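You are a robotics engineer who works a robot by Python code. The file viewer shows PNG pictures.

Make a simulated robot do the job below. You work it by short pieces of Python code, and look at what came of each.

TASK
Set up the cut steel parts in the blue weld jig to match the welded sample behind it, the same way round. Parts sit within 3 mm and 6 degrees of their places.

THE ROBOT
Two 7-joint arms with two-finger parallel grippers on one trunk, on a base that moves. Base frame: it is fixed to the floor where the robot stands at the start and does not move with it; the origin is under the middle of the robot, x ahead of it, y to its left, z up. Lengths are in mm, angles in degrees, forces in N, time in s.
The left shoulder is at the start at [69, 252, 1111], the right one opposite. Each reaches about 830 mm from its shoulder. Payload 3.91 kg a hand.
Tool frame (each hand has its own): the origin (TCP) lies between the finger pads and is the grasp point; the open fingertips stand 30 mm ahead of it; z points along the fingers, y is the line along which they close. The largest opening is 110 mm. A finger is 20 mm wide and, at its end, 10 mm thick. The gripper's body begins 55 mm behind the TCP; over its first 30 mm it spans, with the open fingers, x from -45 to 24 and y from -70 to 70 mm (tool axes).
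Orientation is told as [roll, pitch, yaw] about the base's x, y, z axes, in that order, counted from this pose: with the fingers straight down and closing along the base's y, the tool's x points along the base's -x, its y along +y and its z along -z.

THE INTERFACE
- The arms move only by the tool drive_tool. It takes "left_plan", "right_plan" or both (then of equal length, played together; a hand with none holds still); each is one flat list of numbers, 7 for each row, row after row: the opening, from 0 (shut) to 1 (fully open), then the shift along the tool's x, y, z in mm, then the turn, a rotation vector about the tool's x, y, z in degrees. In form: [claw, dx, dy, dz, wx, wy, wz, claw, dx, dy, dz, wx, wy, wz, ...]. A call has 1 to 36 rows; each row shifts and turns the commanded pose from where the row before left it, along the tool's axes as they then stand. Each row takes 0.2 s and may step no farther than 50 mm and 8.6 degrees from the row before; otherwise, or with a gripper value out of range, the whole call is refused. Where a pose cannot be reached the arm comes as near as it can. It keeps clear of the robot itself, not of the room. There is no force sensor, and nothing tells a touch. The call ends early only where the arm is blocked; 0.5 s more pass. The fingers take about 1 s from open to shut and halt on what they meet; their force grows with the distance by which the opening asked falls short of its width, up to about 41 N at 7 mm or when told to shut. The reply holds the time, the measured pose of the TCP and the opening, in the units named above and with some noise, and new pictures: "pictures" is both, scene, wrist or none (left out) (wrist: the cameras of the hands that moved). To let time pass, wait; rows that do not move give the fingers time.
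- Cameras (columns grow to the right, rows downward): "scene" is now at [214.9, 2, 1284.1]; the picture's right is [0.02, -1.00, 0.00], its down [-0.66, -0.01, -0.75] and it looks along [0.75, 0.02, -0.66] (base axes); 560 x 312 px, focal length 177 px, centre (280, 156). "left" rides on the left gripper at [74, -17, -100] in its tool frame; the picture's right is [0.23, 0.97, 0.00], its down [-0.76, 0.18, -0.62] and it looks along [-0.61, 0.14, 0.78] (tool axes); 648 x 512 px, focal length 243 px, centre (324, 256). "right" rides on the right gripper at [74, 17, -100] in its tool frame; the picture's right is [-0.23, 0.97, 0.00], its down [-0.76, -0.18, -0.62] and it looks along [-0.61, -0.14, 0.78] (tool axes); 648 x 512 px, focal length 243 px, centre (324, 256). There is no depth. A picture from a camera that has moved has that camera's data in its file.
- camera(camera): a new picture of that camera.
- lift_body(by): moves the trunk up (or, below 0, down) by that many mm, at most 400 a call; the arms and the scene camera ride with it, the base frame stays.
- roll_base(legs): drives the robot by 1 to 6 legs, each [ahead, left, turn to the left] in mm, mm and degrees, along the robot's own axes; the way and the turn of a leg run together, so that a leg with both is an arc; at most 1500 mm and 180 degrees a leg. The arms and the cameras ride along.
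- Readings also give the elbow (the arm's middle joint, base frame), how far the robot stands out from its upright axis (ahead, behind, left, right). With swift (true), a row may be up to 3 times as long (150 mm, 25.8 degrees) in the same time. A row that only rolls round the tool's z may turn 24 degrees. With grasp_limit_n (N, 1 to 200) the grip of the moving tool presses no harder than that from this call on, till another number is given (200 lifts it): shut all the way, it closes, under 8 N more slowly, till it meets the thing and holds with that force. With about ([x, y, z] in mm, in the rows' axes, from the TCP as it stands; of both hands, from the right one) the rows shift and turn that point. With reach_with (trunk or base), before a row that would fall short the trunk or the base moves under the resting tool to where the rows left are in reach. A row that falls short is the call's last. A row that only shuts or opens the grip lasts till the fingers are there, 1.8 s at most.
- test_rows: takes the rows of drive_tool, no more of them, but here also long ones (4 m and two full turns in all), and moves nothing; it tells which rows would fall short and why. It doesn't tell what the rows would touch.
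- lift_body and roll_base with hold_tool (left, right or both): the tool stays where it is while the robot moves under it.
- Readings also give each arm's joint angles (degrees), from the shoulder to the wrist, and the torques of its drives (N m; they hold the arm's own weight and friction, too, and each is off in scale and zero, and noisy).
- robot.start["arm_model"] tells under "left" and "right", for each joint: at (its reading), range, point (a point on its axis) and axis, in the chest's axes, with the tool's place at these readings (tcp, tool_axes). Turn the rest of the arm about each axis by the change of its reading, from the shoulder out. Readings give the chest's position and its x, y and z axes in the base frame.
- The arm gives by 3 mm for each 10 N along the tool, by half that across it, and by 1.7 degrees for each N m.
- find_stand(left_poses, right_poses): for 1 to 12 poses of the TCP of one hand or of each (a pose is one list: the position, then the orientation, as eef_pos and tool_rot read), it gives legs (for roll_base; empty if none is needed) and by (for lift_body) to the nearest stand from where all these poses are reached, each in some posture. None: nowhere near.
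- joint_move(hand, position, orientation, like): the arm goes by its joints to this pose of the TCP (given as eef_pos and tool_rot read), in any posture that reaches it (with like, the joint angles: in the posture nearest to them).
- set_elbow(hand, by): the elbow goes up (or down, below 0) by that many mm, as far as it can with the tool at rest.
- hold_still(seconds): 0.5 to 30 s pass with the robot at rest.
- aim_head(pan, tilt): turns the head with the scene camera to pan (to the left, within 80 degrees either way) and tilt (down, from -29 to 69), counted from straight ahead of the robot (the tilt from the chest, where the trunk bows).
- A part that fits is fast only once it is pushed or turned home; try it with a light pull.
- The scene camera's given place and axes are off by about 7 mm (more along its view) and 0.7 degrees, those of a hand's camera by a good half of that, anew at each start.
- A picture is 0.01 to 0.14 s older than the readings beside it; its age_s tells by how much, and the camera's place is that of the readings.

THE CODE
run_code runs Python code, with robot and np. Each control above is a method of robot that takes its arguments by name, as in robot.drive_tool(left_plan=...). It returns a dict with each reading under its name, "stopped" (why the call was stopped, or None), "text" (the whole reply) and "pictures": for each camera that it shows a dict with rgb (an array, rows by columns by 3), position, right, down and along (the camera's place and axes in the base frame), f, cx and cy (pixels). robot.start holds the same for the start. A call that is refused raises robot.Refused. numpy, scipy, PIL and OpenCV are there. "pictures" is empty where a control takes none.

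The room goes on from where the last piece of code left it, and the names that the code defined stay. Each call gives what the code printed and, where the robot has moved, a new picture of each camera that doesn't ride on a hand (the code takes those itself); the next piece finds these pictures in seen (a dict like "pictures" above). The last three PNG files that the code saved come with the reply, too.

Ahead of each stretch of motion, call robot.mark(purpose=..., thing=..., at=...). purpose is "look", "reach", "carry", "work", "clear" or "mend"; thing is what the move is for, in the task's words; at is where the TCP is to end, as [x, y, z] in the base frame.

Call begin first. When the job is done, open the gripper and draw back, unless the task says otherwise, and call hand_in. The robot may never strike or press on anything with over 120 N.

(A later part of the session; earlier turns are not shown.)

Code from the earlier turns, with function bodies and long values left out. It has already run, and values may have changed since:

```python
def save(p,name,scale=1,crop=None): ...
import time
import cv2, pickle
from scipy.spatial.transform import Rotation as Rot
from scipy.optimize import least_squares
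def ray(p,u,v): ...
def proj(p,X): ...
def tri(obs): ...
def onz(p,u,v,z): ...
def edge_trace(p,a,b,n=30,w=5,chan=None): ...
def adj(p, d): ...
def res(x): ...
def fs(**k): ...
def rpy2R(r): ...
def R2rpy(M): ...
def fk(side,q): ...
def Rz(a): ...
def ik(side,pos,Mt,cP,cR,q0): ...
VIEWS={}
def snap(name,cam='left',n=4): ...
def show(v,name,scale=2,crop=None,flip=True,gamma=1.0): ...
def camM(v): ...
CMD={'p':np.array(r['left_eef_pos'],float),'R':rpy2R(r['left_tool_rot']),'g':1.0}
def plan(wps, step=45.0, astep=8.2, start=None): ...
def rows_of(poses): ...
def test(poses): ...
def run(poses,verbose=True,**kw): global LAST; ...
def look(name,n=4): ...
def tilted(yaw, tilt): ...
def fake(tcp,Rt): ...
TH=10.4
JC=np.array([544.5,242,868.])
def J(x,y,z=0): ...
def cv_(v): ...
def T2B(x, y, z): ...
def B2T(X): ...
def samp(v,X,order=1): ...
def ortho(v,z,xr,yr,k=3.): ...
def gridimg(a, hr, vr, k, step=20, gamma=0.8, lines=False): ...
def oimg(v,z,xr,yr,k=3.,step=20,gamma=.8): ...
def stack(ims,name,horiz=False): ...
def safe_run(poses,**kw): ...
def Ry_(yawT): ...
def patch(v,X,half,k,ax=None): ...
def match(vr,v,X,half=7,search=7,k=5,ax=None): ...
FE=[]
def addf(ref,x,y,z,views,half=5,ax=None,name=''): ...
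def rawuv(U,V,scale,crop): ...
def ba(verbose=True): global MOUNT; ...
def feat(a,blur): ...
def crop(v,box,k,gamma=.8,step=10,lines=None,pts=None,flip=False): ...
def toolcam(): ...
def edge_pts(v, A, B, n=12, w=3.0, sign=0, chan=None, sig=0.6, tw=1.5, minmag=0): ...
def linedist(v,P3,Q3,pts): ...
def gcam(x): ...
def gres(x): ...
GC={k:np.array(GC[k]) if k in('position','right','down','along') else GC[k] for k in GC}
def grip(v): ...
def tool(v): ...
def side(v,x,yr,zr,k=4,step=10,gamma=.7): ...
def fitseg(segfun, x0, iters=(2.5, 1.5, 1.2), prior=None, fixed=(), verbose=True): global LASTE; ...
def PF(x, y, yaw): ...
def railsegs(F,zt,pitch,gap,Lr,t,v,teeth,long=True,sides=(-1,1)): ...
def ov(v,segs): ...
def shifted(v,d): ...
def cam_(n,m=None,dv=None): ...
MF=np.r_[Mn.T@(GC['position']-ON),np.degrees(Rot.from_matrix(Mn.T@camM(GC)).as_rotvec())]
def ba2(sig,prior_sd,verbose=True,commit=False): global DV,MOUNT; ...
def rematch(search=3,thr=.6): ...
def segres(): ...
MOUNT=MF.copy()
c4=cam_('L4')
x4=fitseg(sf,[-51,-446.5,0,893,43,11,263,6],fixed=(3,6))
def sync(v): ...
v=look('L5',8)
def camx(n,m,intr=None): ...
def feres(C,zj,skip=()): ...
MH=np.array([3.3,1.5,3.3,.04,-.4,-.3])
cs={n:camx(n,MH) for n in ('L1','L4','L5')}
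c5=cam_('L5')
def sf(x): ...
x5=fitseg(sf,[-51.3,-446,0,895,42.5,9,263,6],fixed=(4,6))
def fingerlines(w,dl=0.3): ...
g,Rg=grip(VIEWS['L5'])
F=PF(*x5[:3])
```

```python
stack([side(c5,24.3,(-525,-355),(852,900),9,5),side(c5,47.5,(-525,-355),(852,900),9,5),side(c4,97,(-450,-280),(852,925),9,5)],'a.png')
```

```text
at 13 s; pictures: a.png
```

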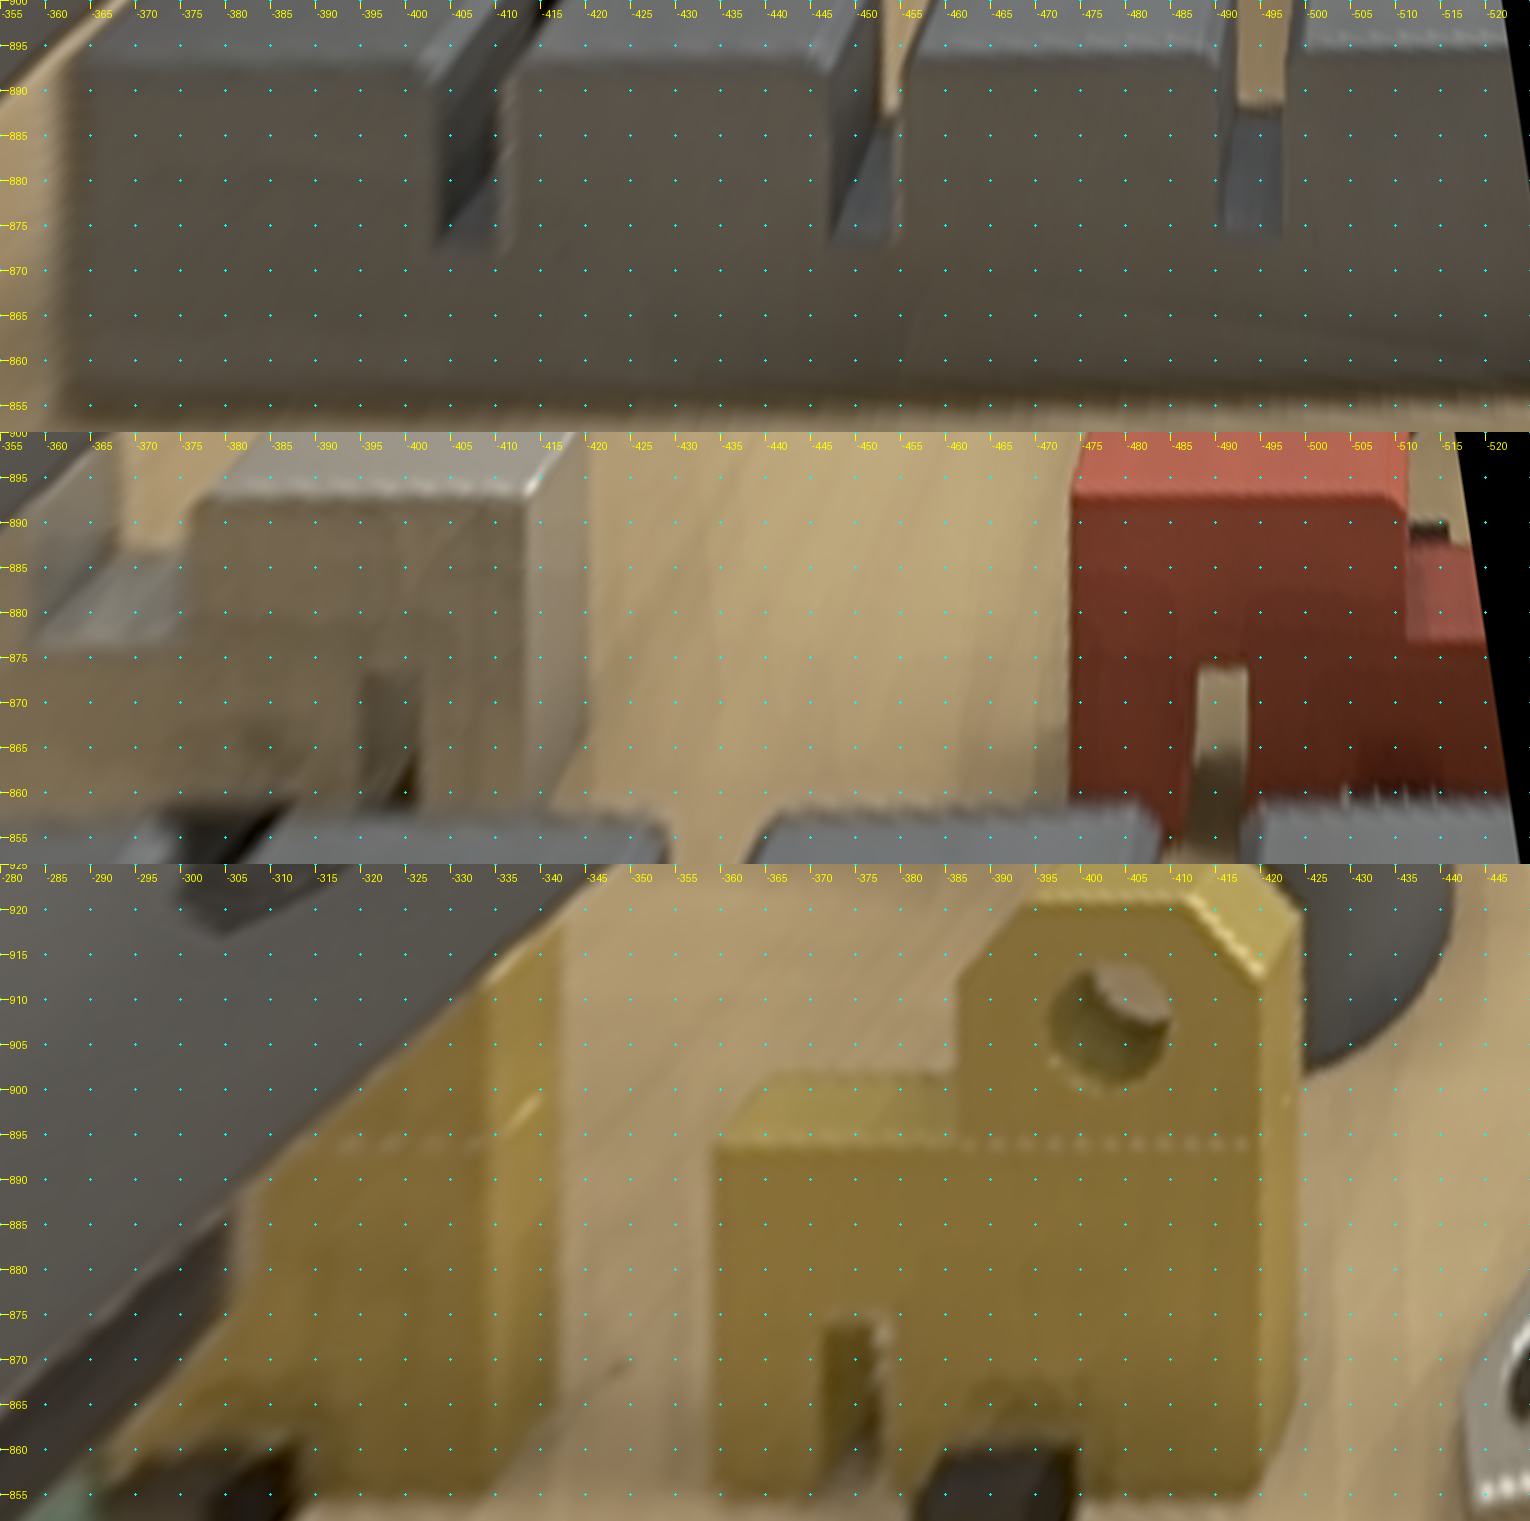

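```python
def TV(d): return Rz(TH)@np.array(d,float)
def relpose(d,dyaw=0): return CMD['p']+TV(d),Rz(dyaw)@CMD['R']
p,Rr=relpose([-0.3,2.0,-28.5],0.25)
ps=plan([(p,Rr,16,20)]);ps.append((p,Rr,0.0))
safe_run(ps);v=look('L6',4)
print(B2T(tool(v)[0]),R2rpy(tool(v)[1]))
show(v,'a.png',3,(150,0,500,310),gamma=.8)
```

```text
t 13.8 pos [ 574.6 -204.4  907.7] err [0.006 0.292 1.2  ] roterr [-0.24  -0.35  -0.249] w 5.5 stopped None
   q [135.4, 32.5, -111.1, 122.7, -84.7, 72.3, 12.1] tq [14.63, 0.8, 7.84, -1.62, -0.17, 0.21, 0.02] elbow [551.6, 89.4, 1189.2]
[ -49.226 -443.945  908.294] [ -0.192   0.194 100.555]
at 14 s; pictures: scene, a.png
```

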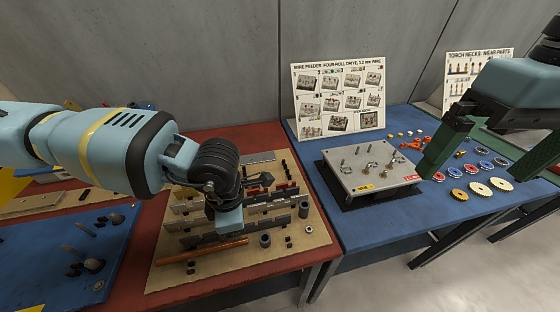

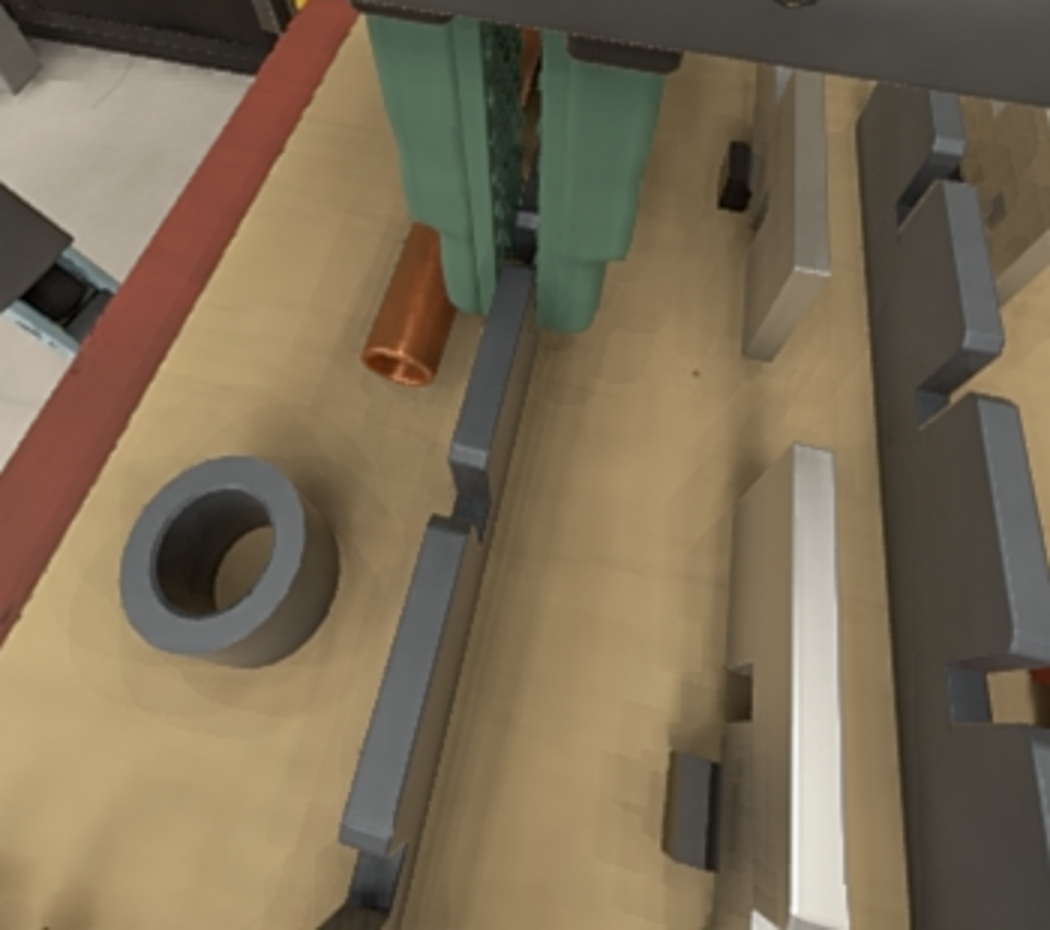

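```python
stack([crop(VIEWS['L3'],(325,0,445,135),6,flip=True,gamma=.6),crop(VIEWS['L3'],(230,215,360,290),6,flip=True,gamma=.6)],'a.png',True)
stack([crop(VIEWS['L1'],(490,0,648,170),6,flip=True,gamma=.6),crop(VIEWS['L0'],(230,125,300,240),8,flip=True,gamma=.6)],'b.png',True)
```

```text
at 14 s; pictures: a.png, b.png
```

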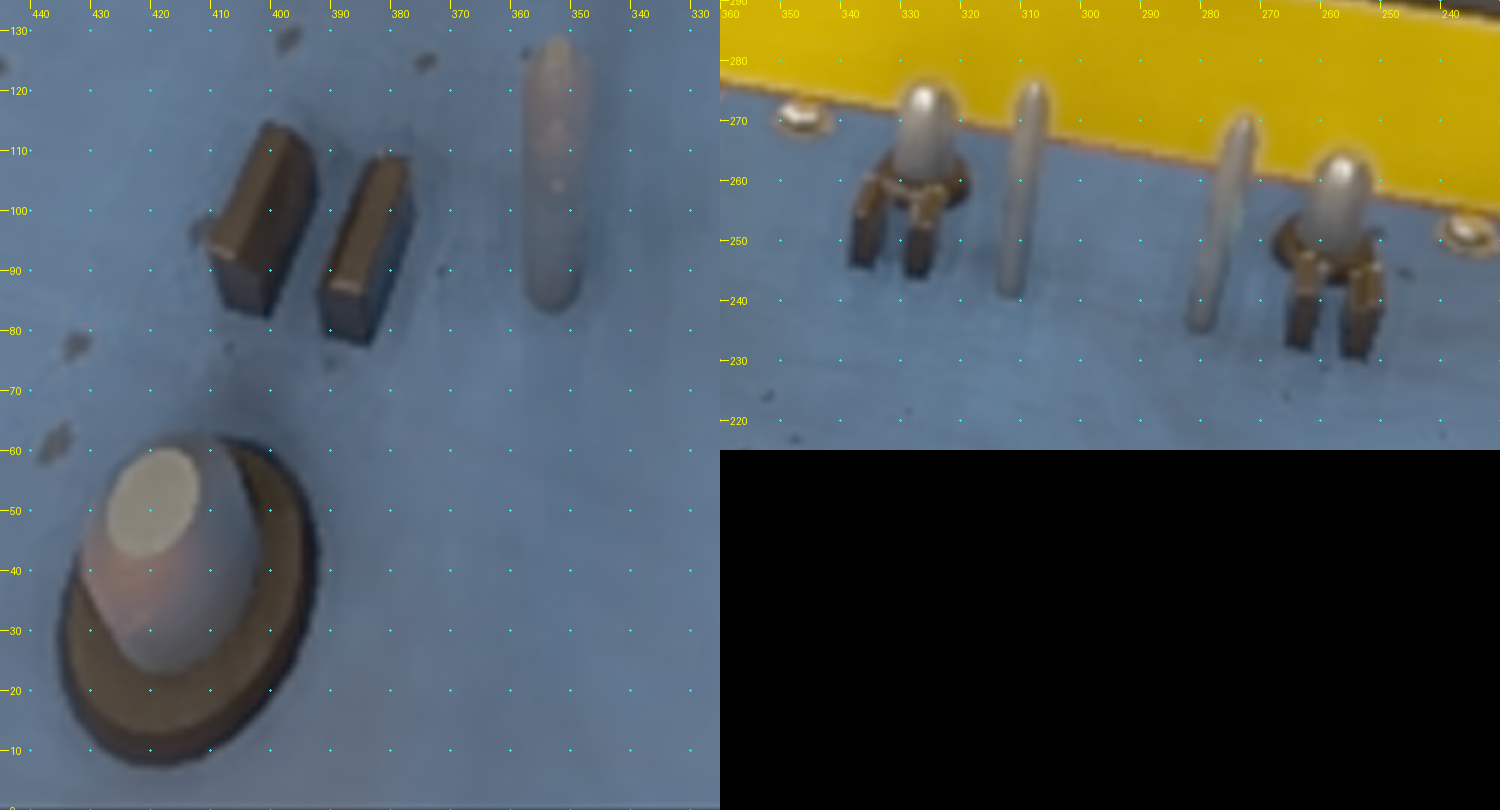

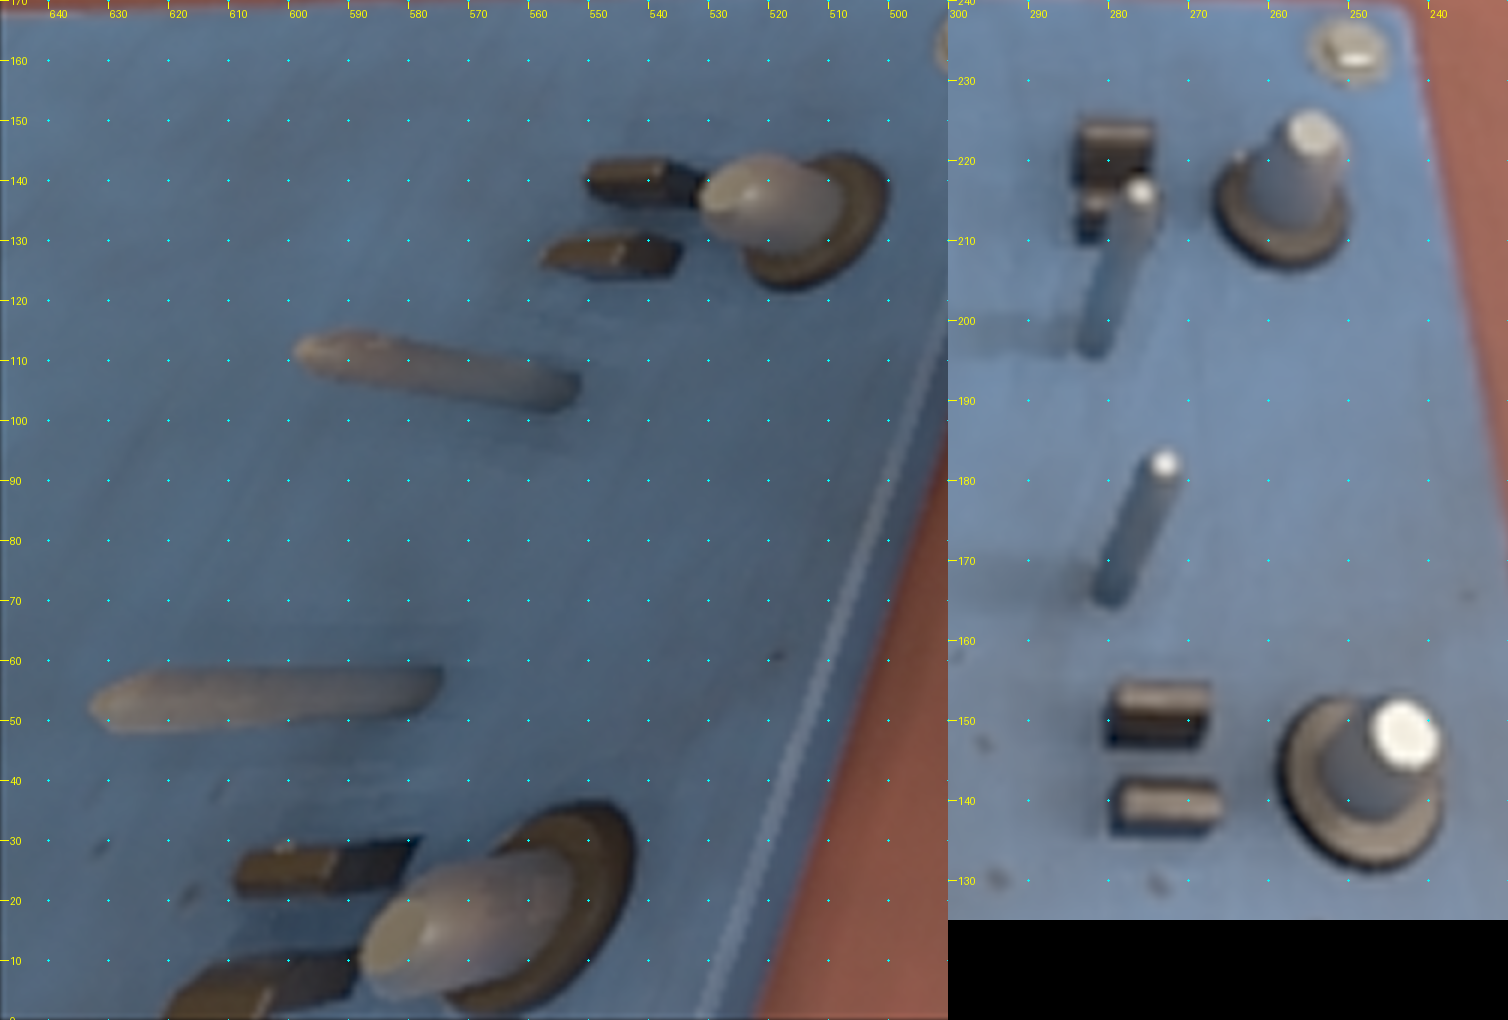

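```python
from scipy.ndimage import gaussian_filter1d
def seg(Pp,Q,n=4,trim=.15):
    Pp=np.array(Pp,float);Q=np.array(Q,float);k=np.linspace(trim,1-trim,n)[:,None] if n>1 else np.array([[.5]])
    return Pp+(Q-Pp)*k,np.repeat(((Q-Pp)/np.linalg.norm(Q-Pp))[None],n,0)
def circ(cx,cy,z,r,n=16,a0=0,a1=360):
    a=np.radians(a0+(a1-a0)*(np.arange(n)+.5)/n)
    return np.stack([cx+r*np.cos(a),cy+r*np.sin(a),np.full(n,z)],1),np.stack([-np.sin(a),np.cos(a),0*a],1)
def cylsil(cx,cy,r,z0,z1,C,n=5):
    d=np.hypot(C[0]-cx,C[1]-cy);b=np.arctan2(C[1]-cy,C[0]-cx);t=np.arccos(np.clip(r/d,-1,1))
    return cat([seg((cx+r*np.cos(b+s*t),cy+r*np.sin(b+s*t),z0),(cx+r*np.cos(b+s*t),cy+r*np.sin(b+s*t),z1),n,0.05) for s in (-1,1)])
def cat(L): return np.concatenate([l[0] for l in L]),np.concatenate([l[1] for l in L])
def xf(PT,Rm,t): return PT[0]@Rm.T+t,PT[1]@Rm.T
def box(lo,hi,Rm=np.eye(3),t=np.zeros(3)): return ('b',np.array(lo,float),np.array(hi,float),Rm,np.array(t,float))
def cyl(cx,cy,r,z0,z1): return ('c',cx,cy,r,z0,z1)
def hidden(Pts,C,solids,off=1.2):
    D=C-Pts;Ln=np.linalg.norm(D,axis=1);D=D/Ln[:,None];O=Pts+D*off;hid=np.zeros(len(Pts),bool)
    with np.errstate(divide='ignore',invalid='ignore'):
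      for s in solids:
        if s[0]=='b':
            o=(O-s[4])@s[3];d=D@s[3];t0=(s[1]-o)/d;t1=(s[2]-o)/d
            a=np.minimum(t0,t1).max(1);b=np.maximum(t0,t1).min(1)
        else:
            _,cx,cy,r,z0,z1=s;ox,oy=O[:,0]-cx,O[:,1]-cy
            A=D[:,0]**2+D[:,1]**2;B=ox*D[:,0]+oy*D[:,1];disc=B*B-A*(ox*ox+oy*oy-r*r);sq=np.sqrt(np.maximum(disc,0))
            ta,tb=(z0-O[:,2])/D[:,2],(z1-O[:,2])/D[:,2]
            a=np.maximum((-B-sq)/A,np.minimum(ta,tb));b=np.where(disc>0,np.minimum((-B+sq)/A,np.maximum(ta,tb)),-1e9)
        hid|=(b>np.maximum(a,0))&(a<Ln)
    return hid
def gripsolids(cam,w,m=1.2):
    Rg=camM(cam)@camM(GC).T;g=cam['position']-Rg@GC['position']
    S=[box((-47,-74,-135),(26,74,-53),Rg,g),box((-14,-w/2-22,-56),(14,-w/2+1,-40),Rg,g),box((-14,w/2-1,-56),(14,w/2+22,-40),Rg,g)]
    for s in (-1,1):
        for th,z0,z1 in ((10,0,30+m),(16,-55,14)):
            ys=sorted([s*(w/2-m*.3),s*(w/2+th+m)]);S.append(box((-10-m,ys[0],z0),(10+m,ys[1],z1),Rg,g))
    return S
def measure(cam,Pts,T,w,minmag=2.0):
    uv=proj(cam,Pts);t=proj(cam,Pts+T*.5)-uv;t/=np.linalg.norm(t,axis=1)[:,None]+1e-9;nn=np.stack([-t[:,1],t[:,0]],1)
    s=np.arange(-w-2,w+2.01,.125);img=np.asarray(cam['rgb'],np.float32);prof=0
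    for dt in (-1,0,1):
        q=uv[:,None]+s[None,:,None]*nn[:,None]+dt*.8*t[:,None]
        prof=prof+cv2.remap(img,(q[...,0]-.5).astype(np.float32),(q[...,1]-.5).astype(np.float32),cv2.INTER_CUBIC,borderMode=cv2.BORDER_REPLICATE)/3
    g=gaussian_filter1d(prof,4,axis=1,order=1,mode='nearest')*8;m=np.linalg.norm(g,axis=2)/1.732
    pk=np.zeros_like(m,bool);pk[:,1:-1]=(m[:,1:-1]>m[:,:-2])&(m[:,1:-1]>=m[:,2:]);pk&=(np.abs(s)<=w)[None]
    score=np.where(pk,np.sqrt(m)*np.exp(-.5*(s/(w*.8))**2)[None],0);i=score.argmax(1);k=np.arange(len(i));i2=np.clip(i,1,len(s)-2)
    a,b,c=m[k,i2-1],m[k,i2],m[k,i2+1];ds=.125*.5*(a-c)/np.minimum(a-2*b+c,-1e-9)
    ok=(score.max(1)>0)&(b>minmag)&(uv[:,0]>3)&(uv[:,0]<645)&(uv[:,1]>3)&(uv[:,1]<509)&((Pts-cam['position'])@cam['along']>20)
    return uv+nn*(s[i2]+np.clip(ds,-.2,.2))[:,None],nn,ok,b
def fit(model,x0,prior=None,fixed=(),iters=(3,2,1.3,1.3),verbose=True,sd=.3,names=None):
    # model(x)-> list of (cam,(P,T),solids)
    global FITD
    x=np.array(x0,float);free=[i for i in range(len(x)) if i not in fixed]
    for w in iters:
        D=[]
        for cam,(Pp,T),so in model(x):
            e,nn,ok,mag=measure(cam,Pp,T,w);vis=~hidden(Pp,cam['position'],so);D.append((e,nn,ok&vis,vis))
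        def f(xf_):
            y=x.copy();y[free]=xf_
            r=np.concatenate([np.sum((proj(cam,PT[0][ok])-e[ok])*nn[ok],1)/sd for (cam,PT,so),(e,nn,ok,vis) in zip(model(y),D)])
            r=np.sign(r)*np.sqrt(4*np.log1p(r*r/4)) # cauchy
            return r if prior is None else np.r_[r,prior(y)]
        s=least_squares(f,x[free],max_nfev=12,diff_step=None,x_scale='jac');x[free]=s.x
    FITD=(model(x),D);n=sum(d[2].sum() for d in D)
    if verbose:
        sdv=np.zeros(len(x));sdv[free]=np.sqrt(np.diag(np.linalg.pinv(s.jac.T@s.jac)))
        if names: print(', '.join('%s %.2f(%.2f)'%(a,b,c) for a,b,c in zip(names,x,sdv)))
        else: print('x',np.round(x,2),'sd',np.round(sdv,2))
        print('rms px',round(float(np.sqrt(np.mean(s.fun[:n]**2))*sd),2),'n',[int(d[2].sum()) for d in D])
    return x
def fitimg(i,boxr=None,k=5,gamma=.65,flip=True,pad=12):
    (cam,(Pp,T),so),(e,nn,ok,vis)=FITD[0][i],FITD[1][i];uv=proj(cam,Pp)
    if boxr is None:
        lo=np.maximum(uv[ok].min(0)-pad,0);hi=np.minimum(uv[ok].max(0)+pad,[648,512]);boxr=(int(lo[0]),int(lo[1]),int(hi[0]),int(hi[1]))
    t=np.stack([nn[:,1],-nn[:,0]],1)
    return crop(cam,boxr,k,gamma,step=50,lines=[[a-b*1.0,a+b*1.0] for a,b in zip(uv[vis],t[vis])],flip=flip)
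# cameras expressed in the table frame
def camT(v,d=None):
    c=adj(v,MOUNT);q=dict(c);q['position']=B2T(c['position'])
    for k in ('right','down','along'): q[k]=c[k]@Rz(TH)
    return q if d is None else shifted(q,np.asarray(d,float))
JN=['z0','xr','xs','ys','rs','yp','rc','hc','rt','hp','gi','go','h0','h1','hh','lx0','lx1','ly0','ly1','hs']
JP=dict(z0=867,xr=55,xs=24,ys=104,rs=3,yp=144,rc=13.7,hc=4,rt=4.7,hp=33,gi=4.5,go=9.5,h0=102,h1=118,hh=14,lx0=-123,lx1=-103,ly0=-80,ly1=80,hs=60)
def jigmodel(j,C,placed=()):
    z=j['z0'];E=[];S=[]
    for sx in (-1,1):
        for sy in (-1,1):
            x,y=sx*j['xs'],sy*j['ys'];E.append(cylsil(x,y,j['rs'],z+6,z+48,C,7));S.append(cyl(x,y,j['rs']-.6,z,z+j['hs']))
            x,y=sx*j['xr'],sy*j['yp'];b=np.degrees(np.arctan2(C[1]-y,C[0]-x))
            E+=[circ(x,y,z,j['rc'],8,b-70,b+70),circ(x,y,z+j['hc'],j['rc'],8,b+110,b+250),circ(x,y,z+j['hp'],j['rt'],10)]
            S+=[cyl(x,y,8.5,z,z+j['hp']-8),cyl(x,y,j['rc']-1,z,z+j['hc']-.7)]
            for s in (-1,1):
                xa,xb=sorted([x+s*j['gi'],x+s*j['go']]);ya,yb=sorted([sy*j['h0'],sy*j['h1']])
                S.append(box((xa+.5,ya+.5,z),(xb-.5,yb-.5,z+j['hh']-.5)))
                for xx in (xa,xb):
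                    E.append(seg((xx,ya,z),(xx,yb,z),3,.2))
                    for yy in (ya,yb): E.append(seg((xx,yy,z),(xx,yy,z+j['hh']-3),2,.3))
                for yy in (ya,yb): E.append(seg((xa,yy,z),(xb,yy,z),1))
                xo=x+s*j['go'];E.append(seg((xo,ya,z+j['hh']),(xo,yb,z+j['hh']),3,.2))
    a,b,c,d=j['lx0'],j['lx1'],j['ly0'],j['ly1']
    E+=[seg((b,c,z),(b,d,z),16,.04),seg((a,c,z),(b,c,z),5),seg((a,d,z),(b,d,z),5),seg((a,c,z),(a,d,z),8,.04)]
    return cat(E),S
for n,w in dict(L0=110,L1=110,L2=110,L3=110,L4=70,L5=19.7,L6=5.5).items(): VIEWS[n]['w']=w
stack([gridimg(samp(camT(VIEWS[n]),np.stack(np.broadcast_arrays((130-(np.arange(780)+.5)/3)[:,None],(190-(np.arange(1140)+.5)/3)[None,:],867.),-1)),(190,-190),(130,-130),3) for n in ('L0','L3')],'a.png')
```

```text
at 14 s; pictures: a.png
```

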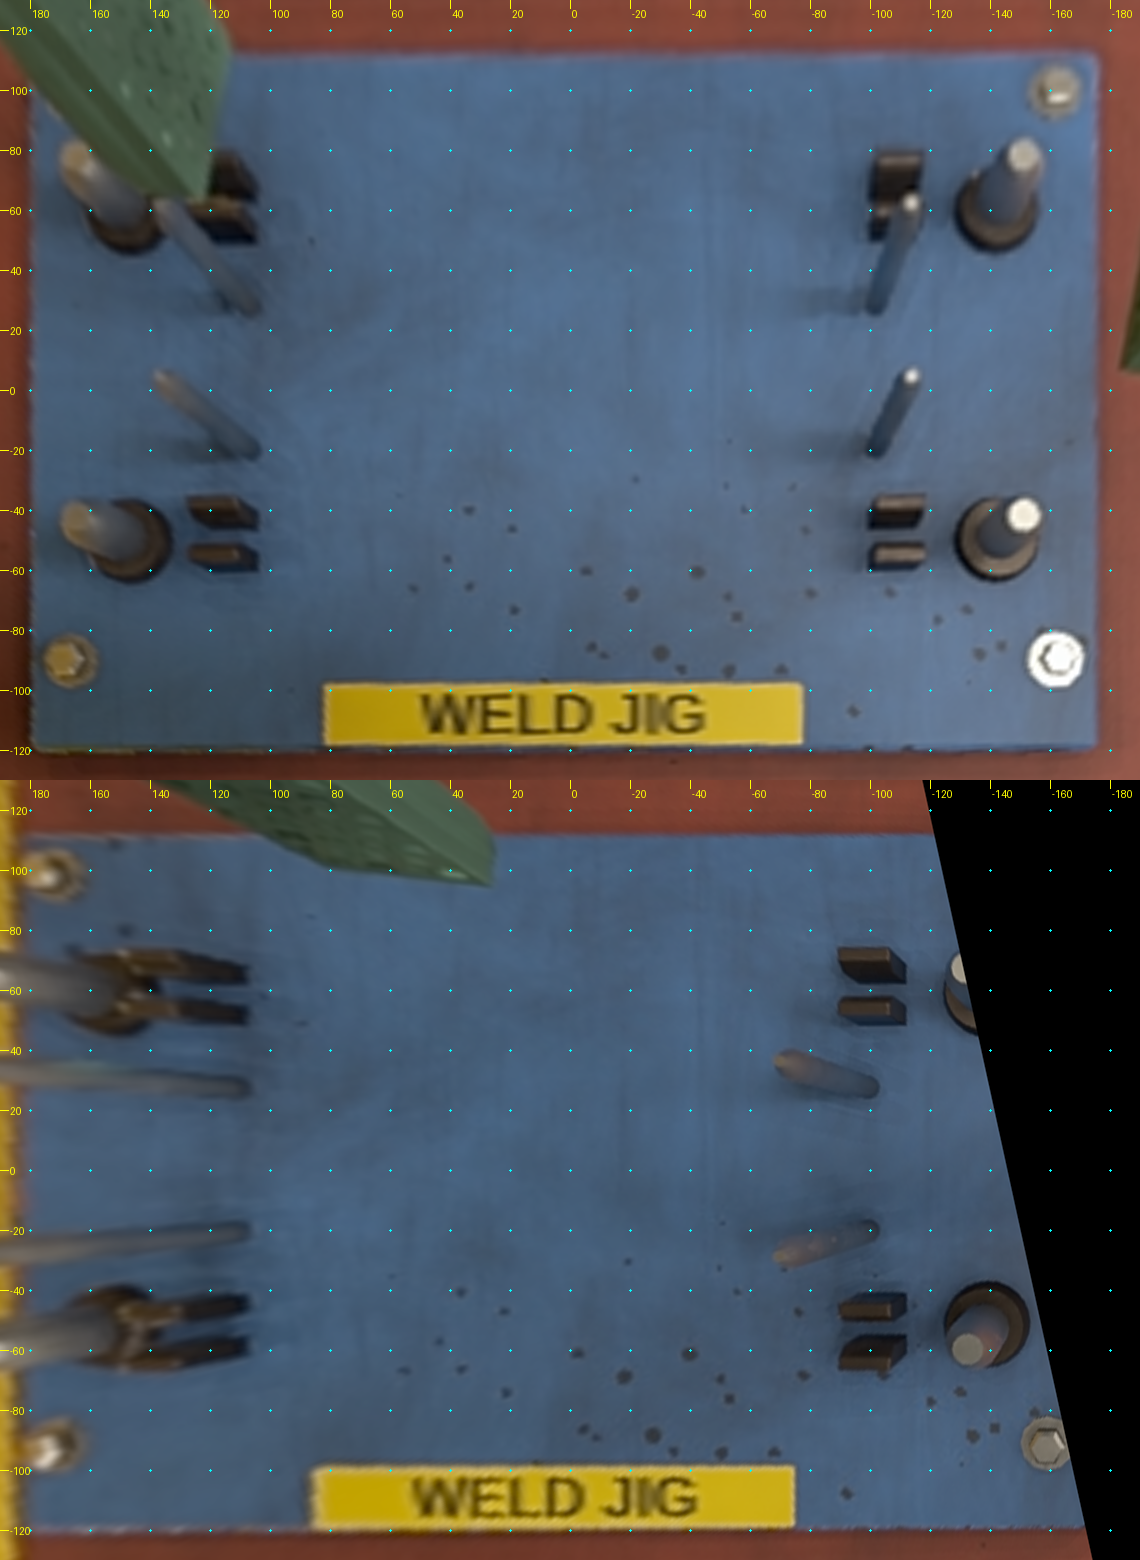

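```python
def toJ(c,o):
    q=dict(c);Rr=Rz(o[2]);q['position']=(c['position']-[o[0],o[1],0])@Rr
    for k in ('right','down','along'): q[k]=c[k]@Rr
    return q
jv=['L0','L3','L1','L2']
def jm(x):
    j=dict(zip(JN,x[3:3+len(JN)]));out=[]
    for i,n in enumerate(jv):
        c=toJ(camT(VIEWS[n],x[3+len(JN)+6*i:9+len(JN)+6*i]),x[:3]);E,S=jigmodel(j,c['position']);out.append((c,E,S+gripsolids(c,VIEWS[n]['w'])))
    return out
SPOT=[f for f in FE[:16]]
def jprior(x):
    r=list((x[3+len(JN):].reshape(-1,6)/[1,1,1,.13,.13,.13]).ravel())+list((x[3:3+len(JN)]-[JP[k] for k in JN])/3)
    C={n:toJ(camT(VIEWS[n],x[3+len(JN)+6*i:9+len(JN)+6*i]),x[:3]) for i,n in enumerate(jv[:2])}
    for f in SPOT:
        X=onz(C['L3'],*f['obs']['L3'],x[3]);r+=list((proj(C['L0'],X)-f['obs']['L0'])/.15)
    return np.array(r)
JP.update(z0=868.5,h0=100,h1=114,lx0=-122.5,lx1=-102.5,hp=34)
x0=np.r_[4.5,2.5,0,[JP[k] for k in JN],np.zeros(24)];x0[23:25]=[-.5,0];x0[29:31]=[.8,-.5]
t0=time.time()
xj=fit(jm,x0,jprior,fixed=(3+JN.index('hs'),),names=['x0','y0','yaw']+JN,iters=(3,2.5,2,1.3,1.3));print(xj[23:].reshape(-1,6),time.time()-t0)
stack([fitimg(1,(200,0,450,290),4),fitimg(2,(490,0,648,170),4)],'a.png',True);fitimg(0,(230,80,490,240),6).save('b.png')
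```

```text
x0 4.36(0.60), y0 4.11(0.84), yaw 0.14(0.07), z0 865.60(1.04), xr 54.90(0.16), xs 24.00(0.08), ys 104.75(0.32), rs 3.98(0.03), yp 144.76(0.43), rc 14.10(0.06), hc 2.64(0.22), rt 4.40(0.04), hp 31.90(0.15), gi 3.73(0.04), go 10.36(0.04), h0 101.90(0.31), h1 117.67(0.36), hh 17.64(0.18), lx0 -123.20(0.37), lx1 -102.54(0.31), ly0 -80.11(0.27), ly1 80.29(0.30), hs 60.00(0.00)
rms px 0.25 n [252, 253, 118, 46]
[[ 0.281  0.582  0.604  0.108  0.117  0.096]
 [ 1.139 -1.144 -0.288 -0.116  0.014  0.038]
 [-0.993  0.86  -0.851  0.14   0.177 -0.061]
 [-0.426 -0.298  0.857  0.019  0.101  0.049]] 58.242990255355835
at 14 s; pictures: a.png, b.png
```

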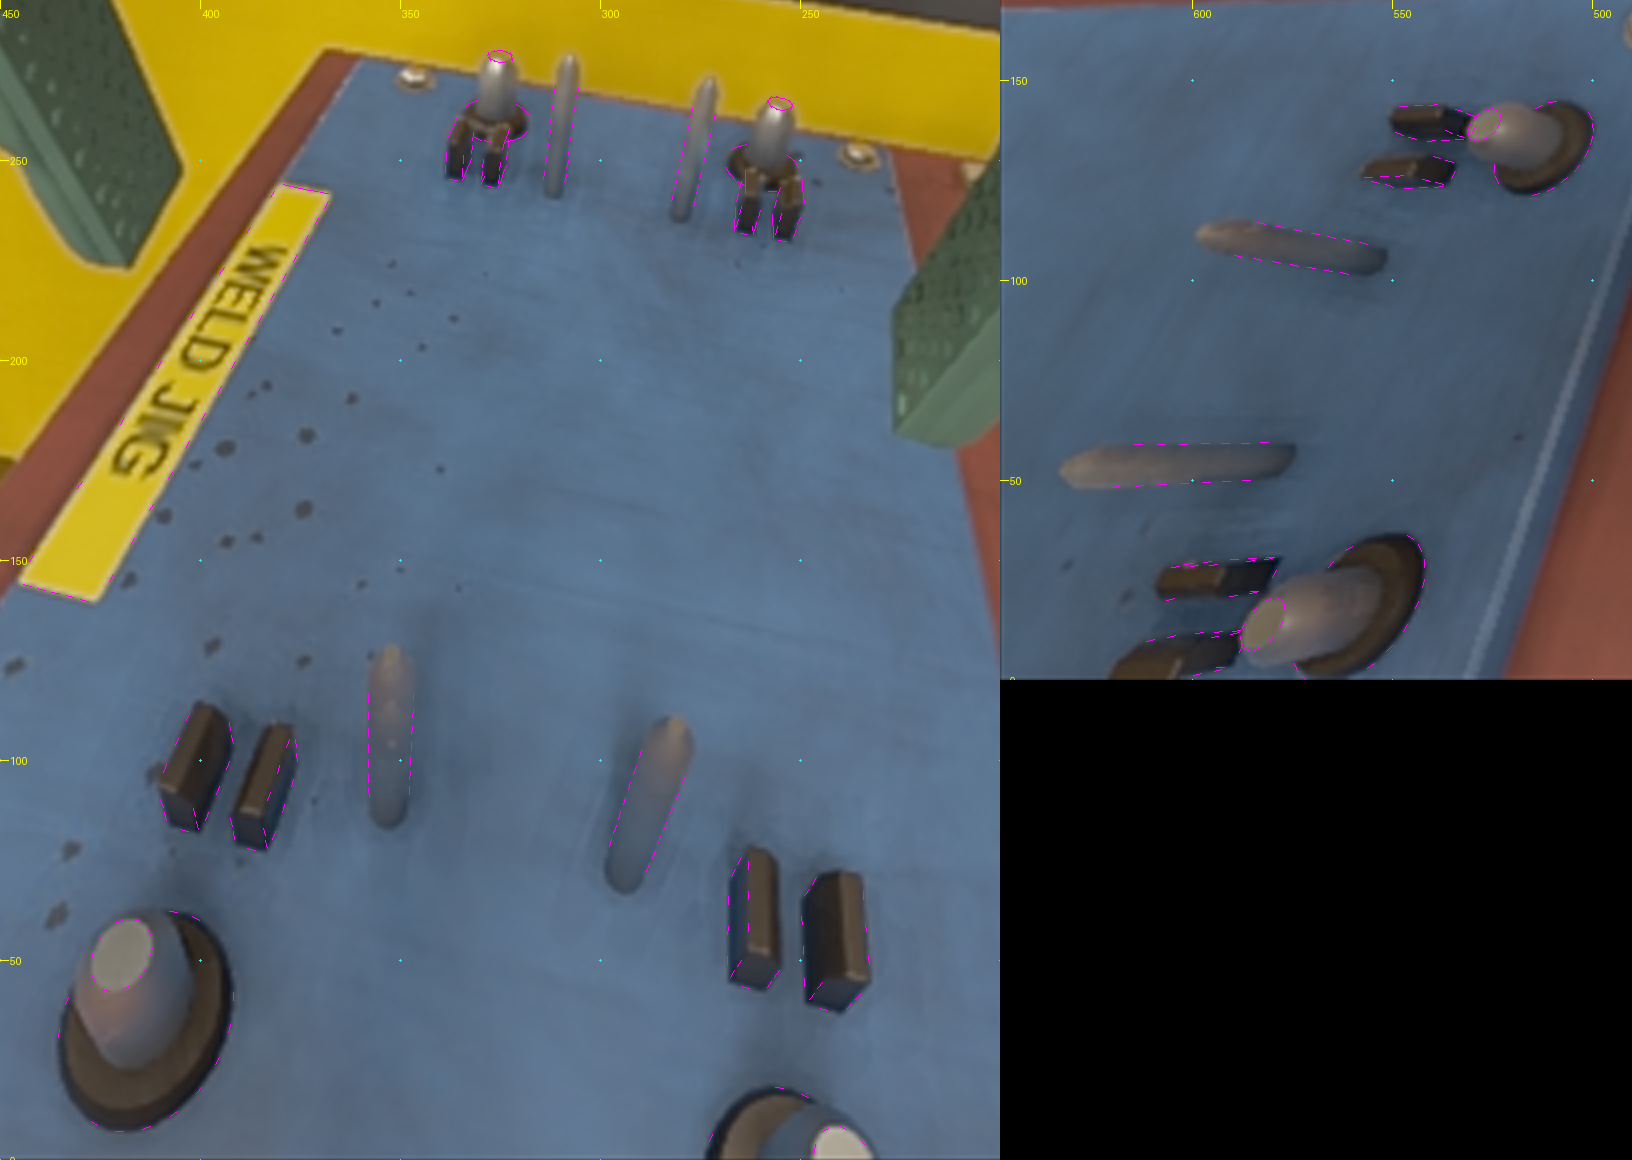

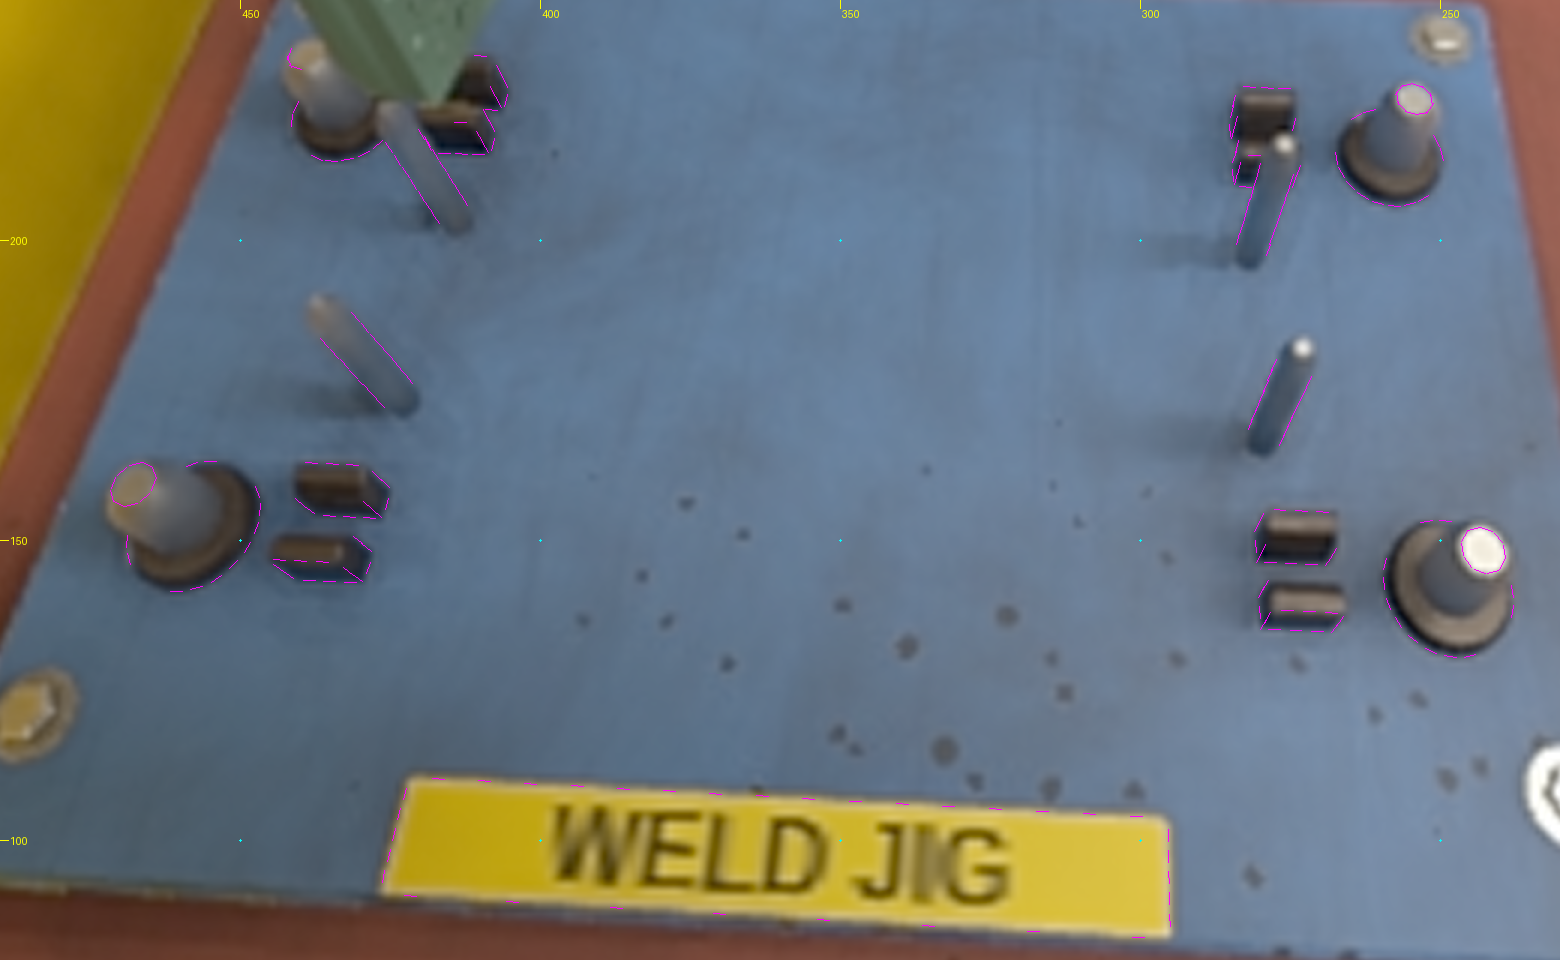

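```python
JP=dict(zip(JN,xj[3:3+len(JN)]));Z0=JP['z0']
JCAM={n:toJ(camT(VIEWS[n],xj[23+6*i:29+6*i]),xj[:3]) for i,n in enumerate(jv)}
JC=JC+Rz(TH)@np.array([xj[0],xj[1],0]);TH=TH+xj[2];print(JC,TH)
SPOTS=[onz(JCAM['L3'],*f['obs']['L3'],Z0) for f in SPOT]
def gview(v):
    q=dict(GC);q['rgb']=v['rgb'];return q
# rail in own frame: x across, y along, z up from its top face (0) 
def railmodel(pitch,ws,c,Lr,C,t=6,h=38,ds=19,slots=range(5),bottom=True):
    cs=[k*pitch for k in (-2,-1,0,1,2)];ends=[-Lr/2]+[a+d for a in cs for d in (-ws/2,ws/2)]+[Lr/2];E=[];S=[box((-t/2+.3,-Lr/2+.3,-h),(t/2-.3,Lr/2-.3,-ds-.3))]
    for i in range(6):
        a0,a1=ends[2*i],ends[2*i+1];c0=c*(i>0);c1=c*(i<5)
        S+=[box((-t/2+.3,a0+.2,-ds-1),(t/2-.3,a1-.2,-c-.2)),box((-t/2+.3,a0+c0+.2,-c-1),(t/2-.3,a1-c1-.2,-.3))]
        for s in (-1,1): E.append(seg((s*t/2,a0+c0,0),(s*t/2,a1-c1,0),4,.15))
        for a,cc,sg_ in ((a0,c0,1),(a1,c1,-1)):
            E.append(seg((-t/2,a+sg_*cc,0),(t/2,a+sg_*cc,0),3,.3))
            E.append(seg((-t/2,a,-cc),(t/2,a,-cc),3,.3))
    return cat(E),S
def place_model(ES,Rm,t):
    E,S=ES;return xf(E,Rm,t),[box(s[1],s[2],Rm@s[3],Rm@s[4]+t) for s in S]
RG=np.array([[0,-1,0],[-1,0,0],[0,0,-1.]])  # part axes (across,along,up) in the grip frame, at yaw 90
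def RV(a): return Rot.from_rotvec(np.radians(a)).as_matrix()
def inhand_rail(name,x0,fixed,pri):
    c=gview(VIEWS[name]);gs=gripsolids(c,VIEWS[name]['w'],.3)
    def m(x):
        E,S=place_model(railmodel(x[6],x[7],x[8],260,None),RV(x[3:6])@RG,x[:3]);return [(c,E,S+gs)]
    return fit(m,x0,pri,fixed=fixed,names=['x','y','z','rx','ry','rz','pitch','ws','c'],iters=(3,2,1.5,1.3))
xh=inhand_rail('L6',[0,0.4,14,0,0,0,42.5,7,2],(3,),lambda x:np.array([(x[2]-14.2)/1,x[4]/.2,(x[6]-42.5)/1]))
fitimg(0,(290,0,400,270),5).save('a.png')
```

```text
[548.044 246.826 868.   ] 10.544531096664114
x 0.18(0.51), y 0.56(0.16), z 15.26(0.81), rx 0.00(0.00), ry -0.33(0.15), rz 0.13(0.10), pitch 42.47(0.31), ws 6.94(0.08), c 1.58(0.06)
rms px 0.43 n [42]
at 14 s; pictures: a.png
```

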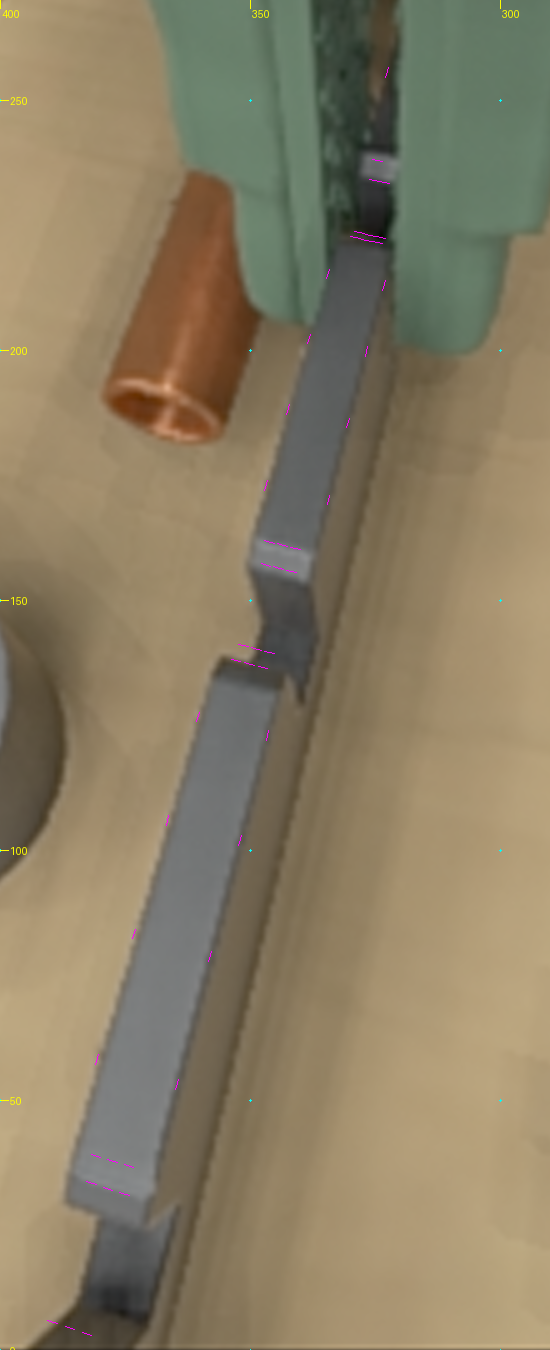

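```python
def ongrip(u,v,z): return onz(GC,u,v,z)
for z in (13,14,15): print(z,[np.round(ongrip(u,v,z+dz)[:2],1).tolist() for u,v,dz in [(324,239.5,0),(324,234,2),(326,221.5,2),(343,161,0),(344,156.5,2),(349,137.5,2),(351,133,0),(377,32.5,0),(379,26.5,2),(384,7.5,2)]])
xh=inhand_rail('L6',[0.3,0.4,14.5,0,0,0,43.5,7,2],(3,),lambda x:np.array([(x[2]-14.2)/1,x[4]/.2,(x[6]-43)/2]))
fitimg(0,(290,0,400,270),5).save('a.png')
```

```text
13 [[-4.5, 1.4], [-2.3, 0.9], [5.6, 0.1], [38.2, 0.1], [39.6, 0.3], [47.6, 0.2], [49.8, 0.2], [81.0, -0.3], [82.8, 0.1], [87.4, 0.0]]
14 [[-5.2, 1.5], [-3.0, 1.0], [5.0, 0.3], [37.9, 0.2], [39.4, 0.4], [47.4, 0.3], [49.6, 0.3], [81.1, -0.2], [82.9, 0.2], [87.5, 0.2]]
15 [[-5.9, 1.7], [-3.6, 1.2], [4.5, 0.4], [37.7, 0.4], [39.1, 0.5], [47.2, 0.5], [49.4, 0.5], [81.2, -0.0], [83.0, 0.4], [87.7, 0.3]]
x -0.11(0.53), y 0.44(0.17), z 15.22(0.85), rx 0.00(0.00), ry 0.15(0.16), rz 0.15(0.11), pitch 43.69(0.33), ws 7.53(0.11), c 2.12(0.06)
rms px 0.35 n [41]
at 14 s; pictures: a.png
```

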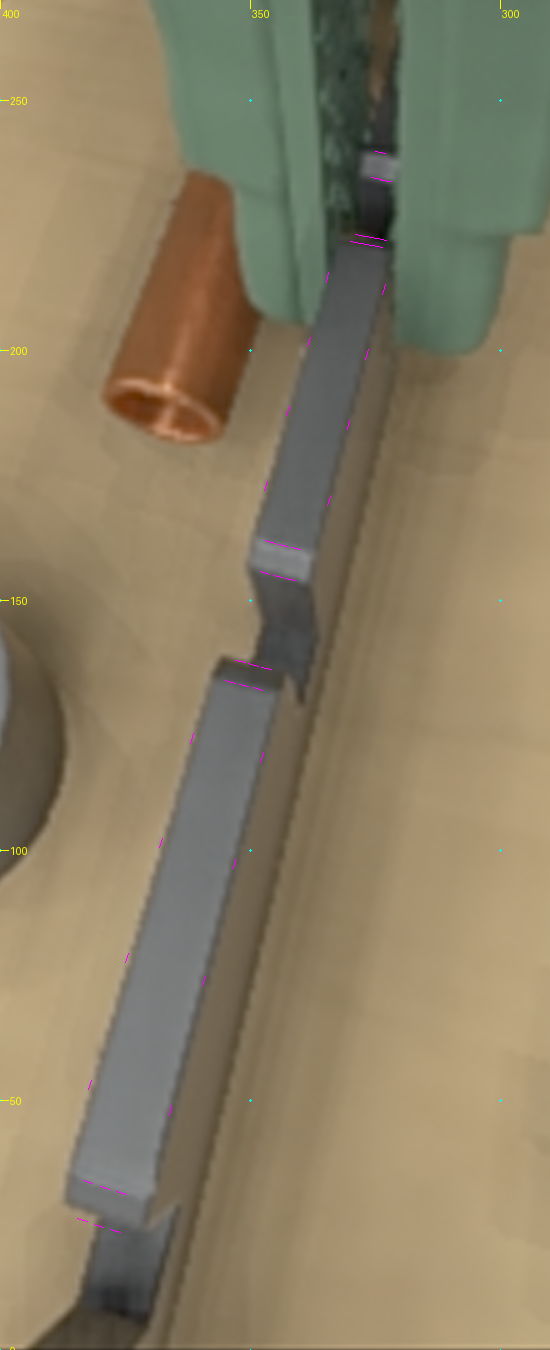

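```python
rv=['L1','L4','L5','L6']
def rm(x):
    base=railmodel(x[7],x[8],x[9],x[10],None)
    A=place_model(base,Rz(x[2]),np.array([x[0],x[1],x[6]]));B=place_model(base,Rz(x[5]),np.array([x[3],x[4],x[6]]))
    out=[]
    for i,n in enumerate(rv):
        c=camT(VIEWS[n],x[11+6*i:17+6*i]);out.append((c,cat([A[0],B[0]]),A[1]+B[1]+GSO[n]))
    return out
GSO={n:gripsolids(camT(VIEWS[n]),VIEWS[n]['w'],.6) for n in rv}
for n in rv: print(n,camT(VIEWS[n])['position'])
def rpri(x): return (x[11:].reshape(-1,6)/[1,1,1,.13,.13,.13]).ravel()
# start each view by itself, then together
x0=np.r_[-56.2,-448.5,-.1,23,-497.7,.4,893,43.2,7.3,2,263,np.zeros(24)]
stack([gridimg(samp(camT(VIEWS[n]),np.stack(np.broadcast_arrays((40-(np.arange(440)+.5)/4)[:,None],(-310-(np.arange(1340)+.5)/4)[None,:],893.),-1)),(-310,-645),(40,-70),4,10) for n in rv],'a.png')
```

```text
L1 [ -26.412 -391.939 1223.503]
L4 [ -42.736 -524.407 1078.524]
L5 [ -41.685 -519.263 1033.464]
L6 [ -39.675 -517.006 1005.375]
at 14 s; pictures: a.png
```

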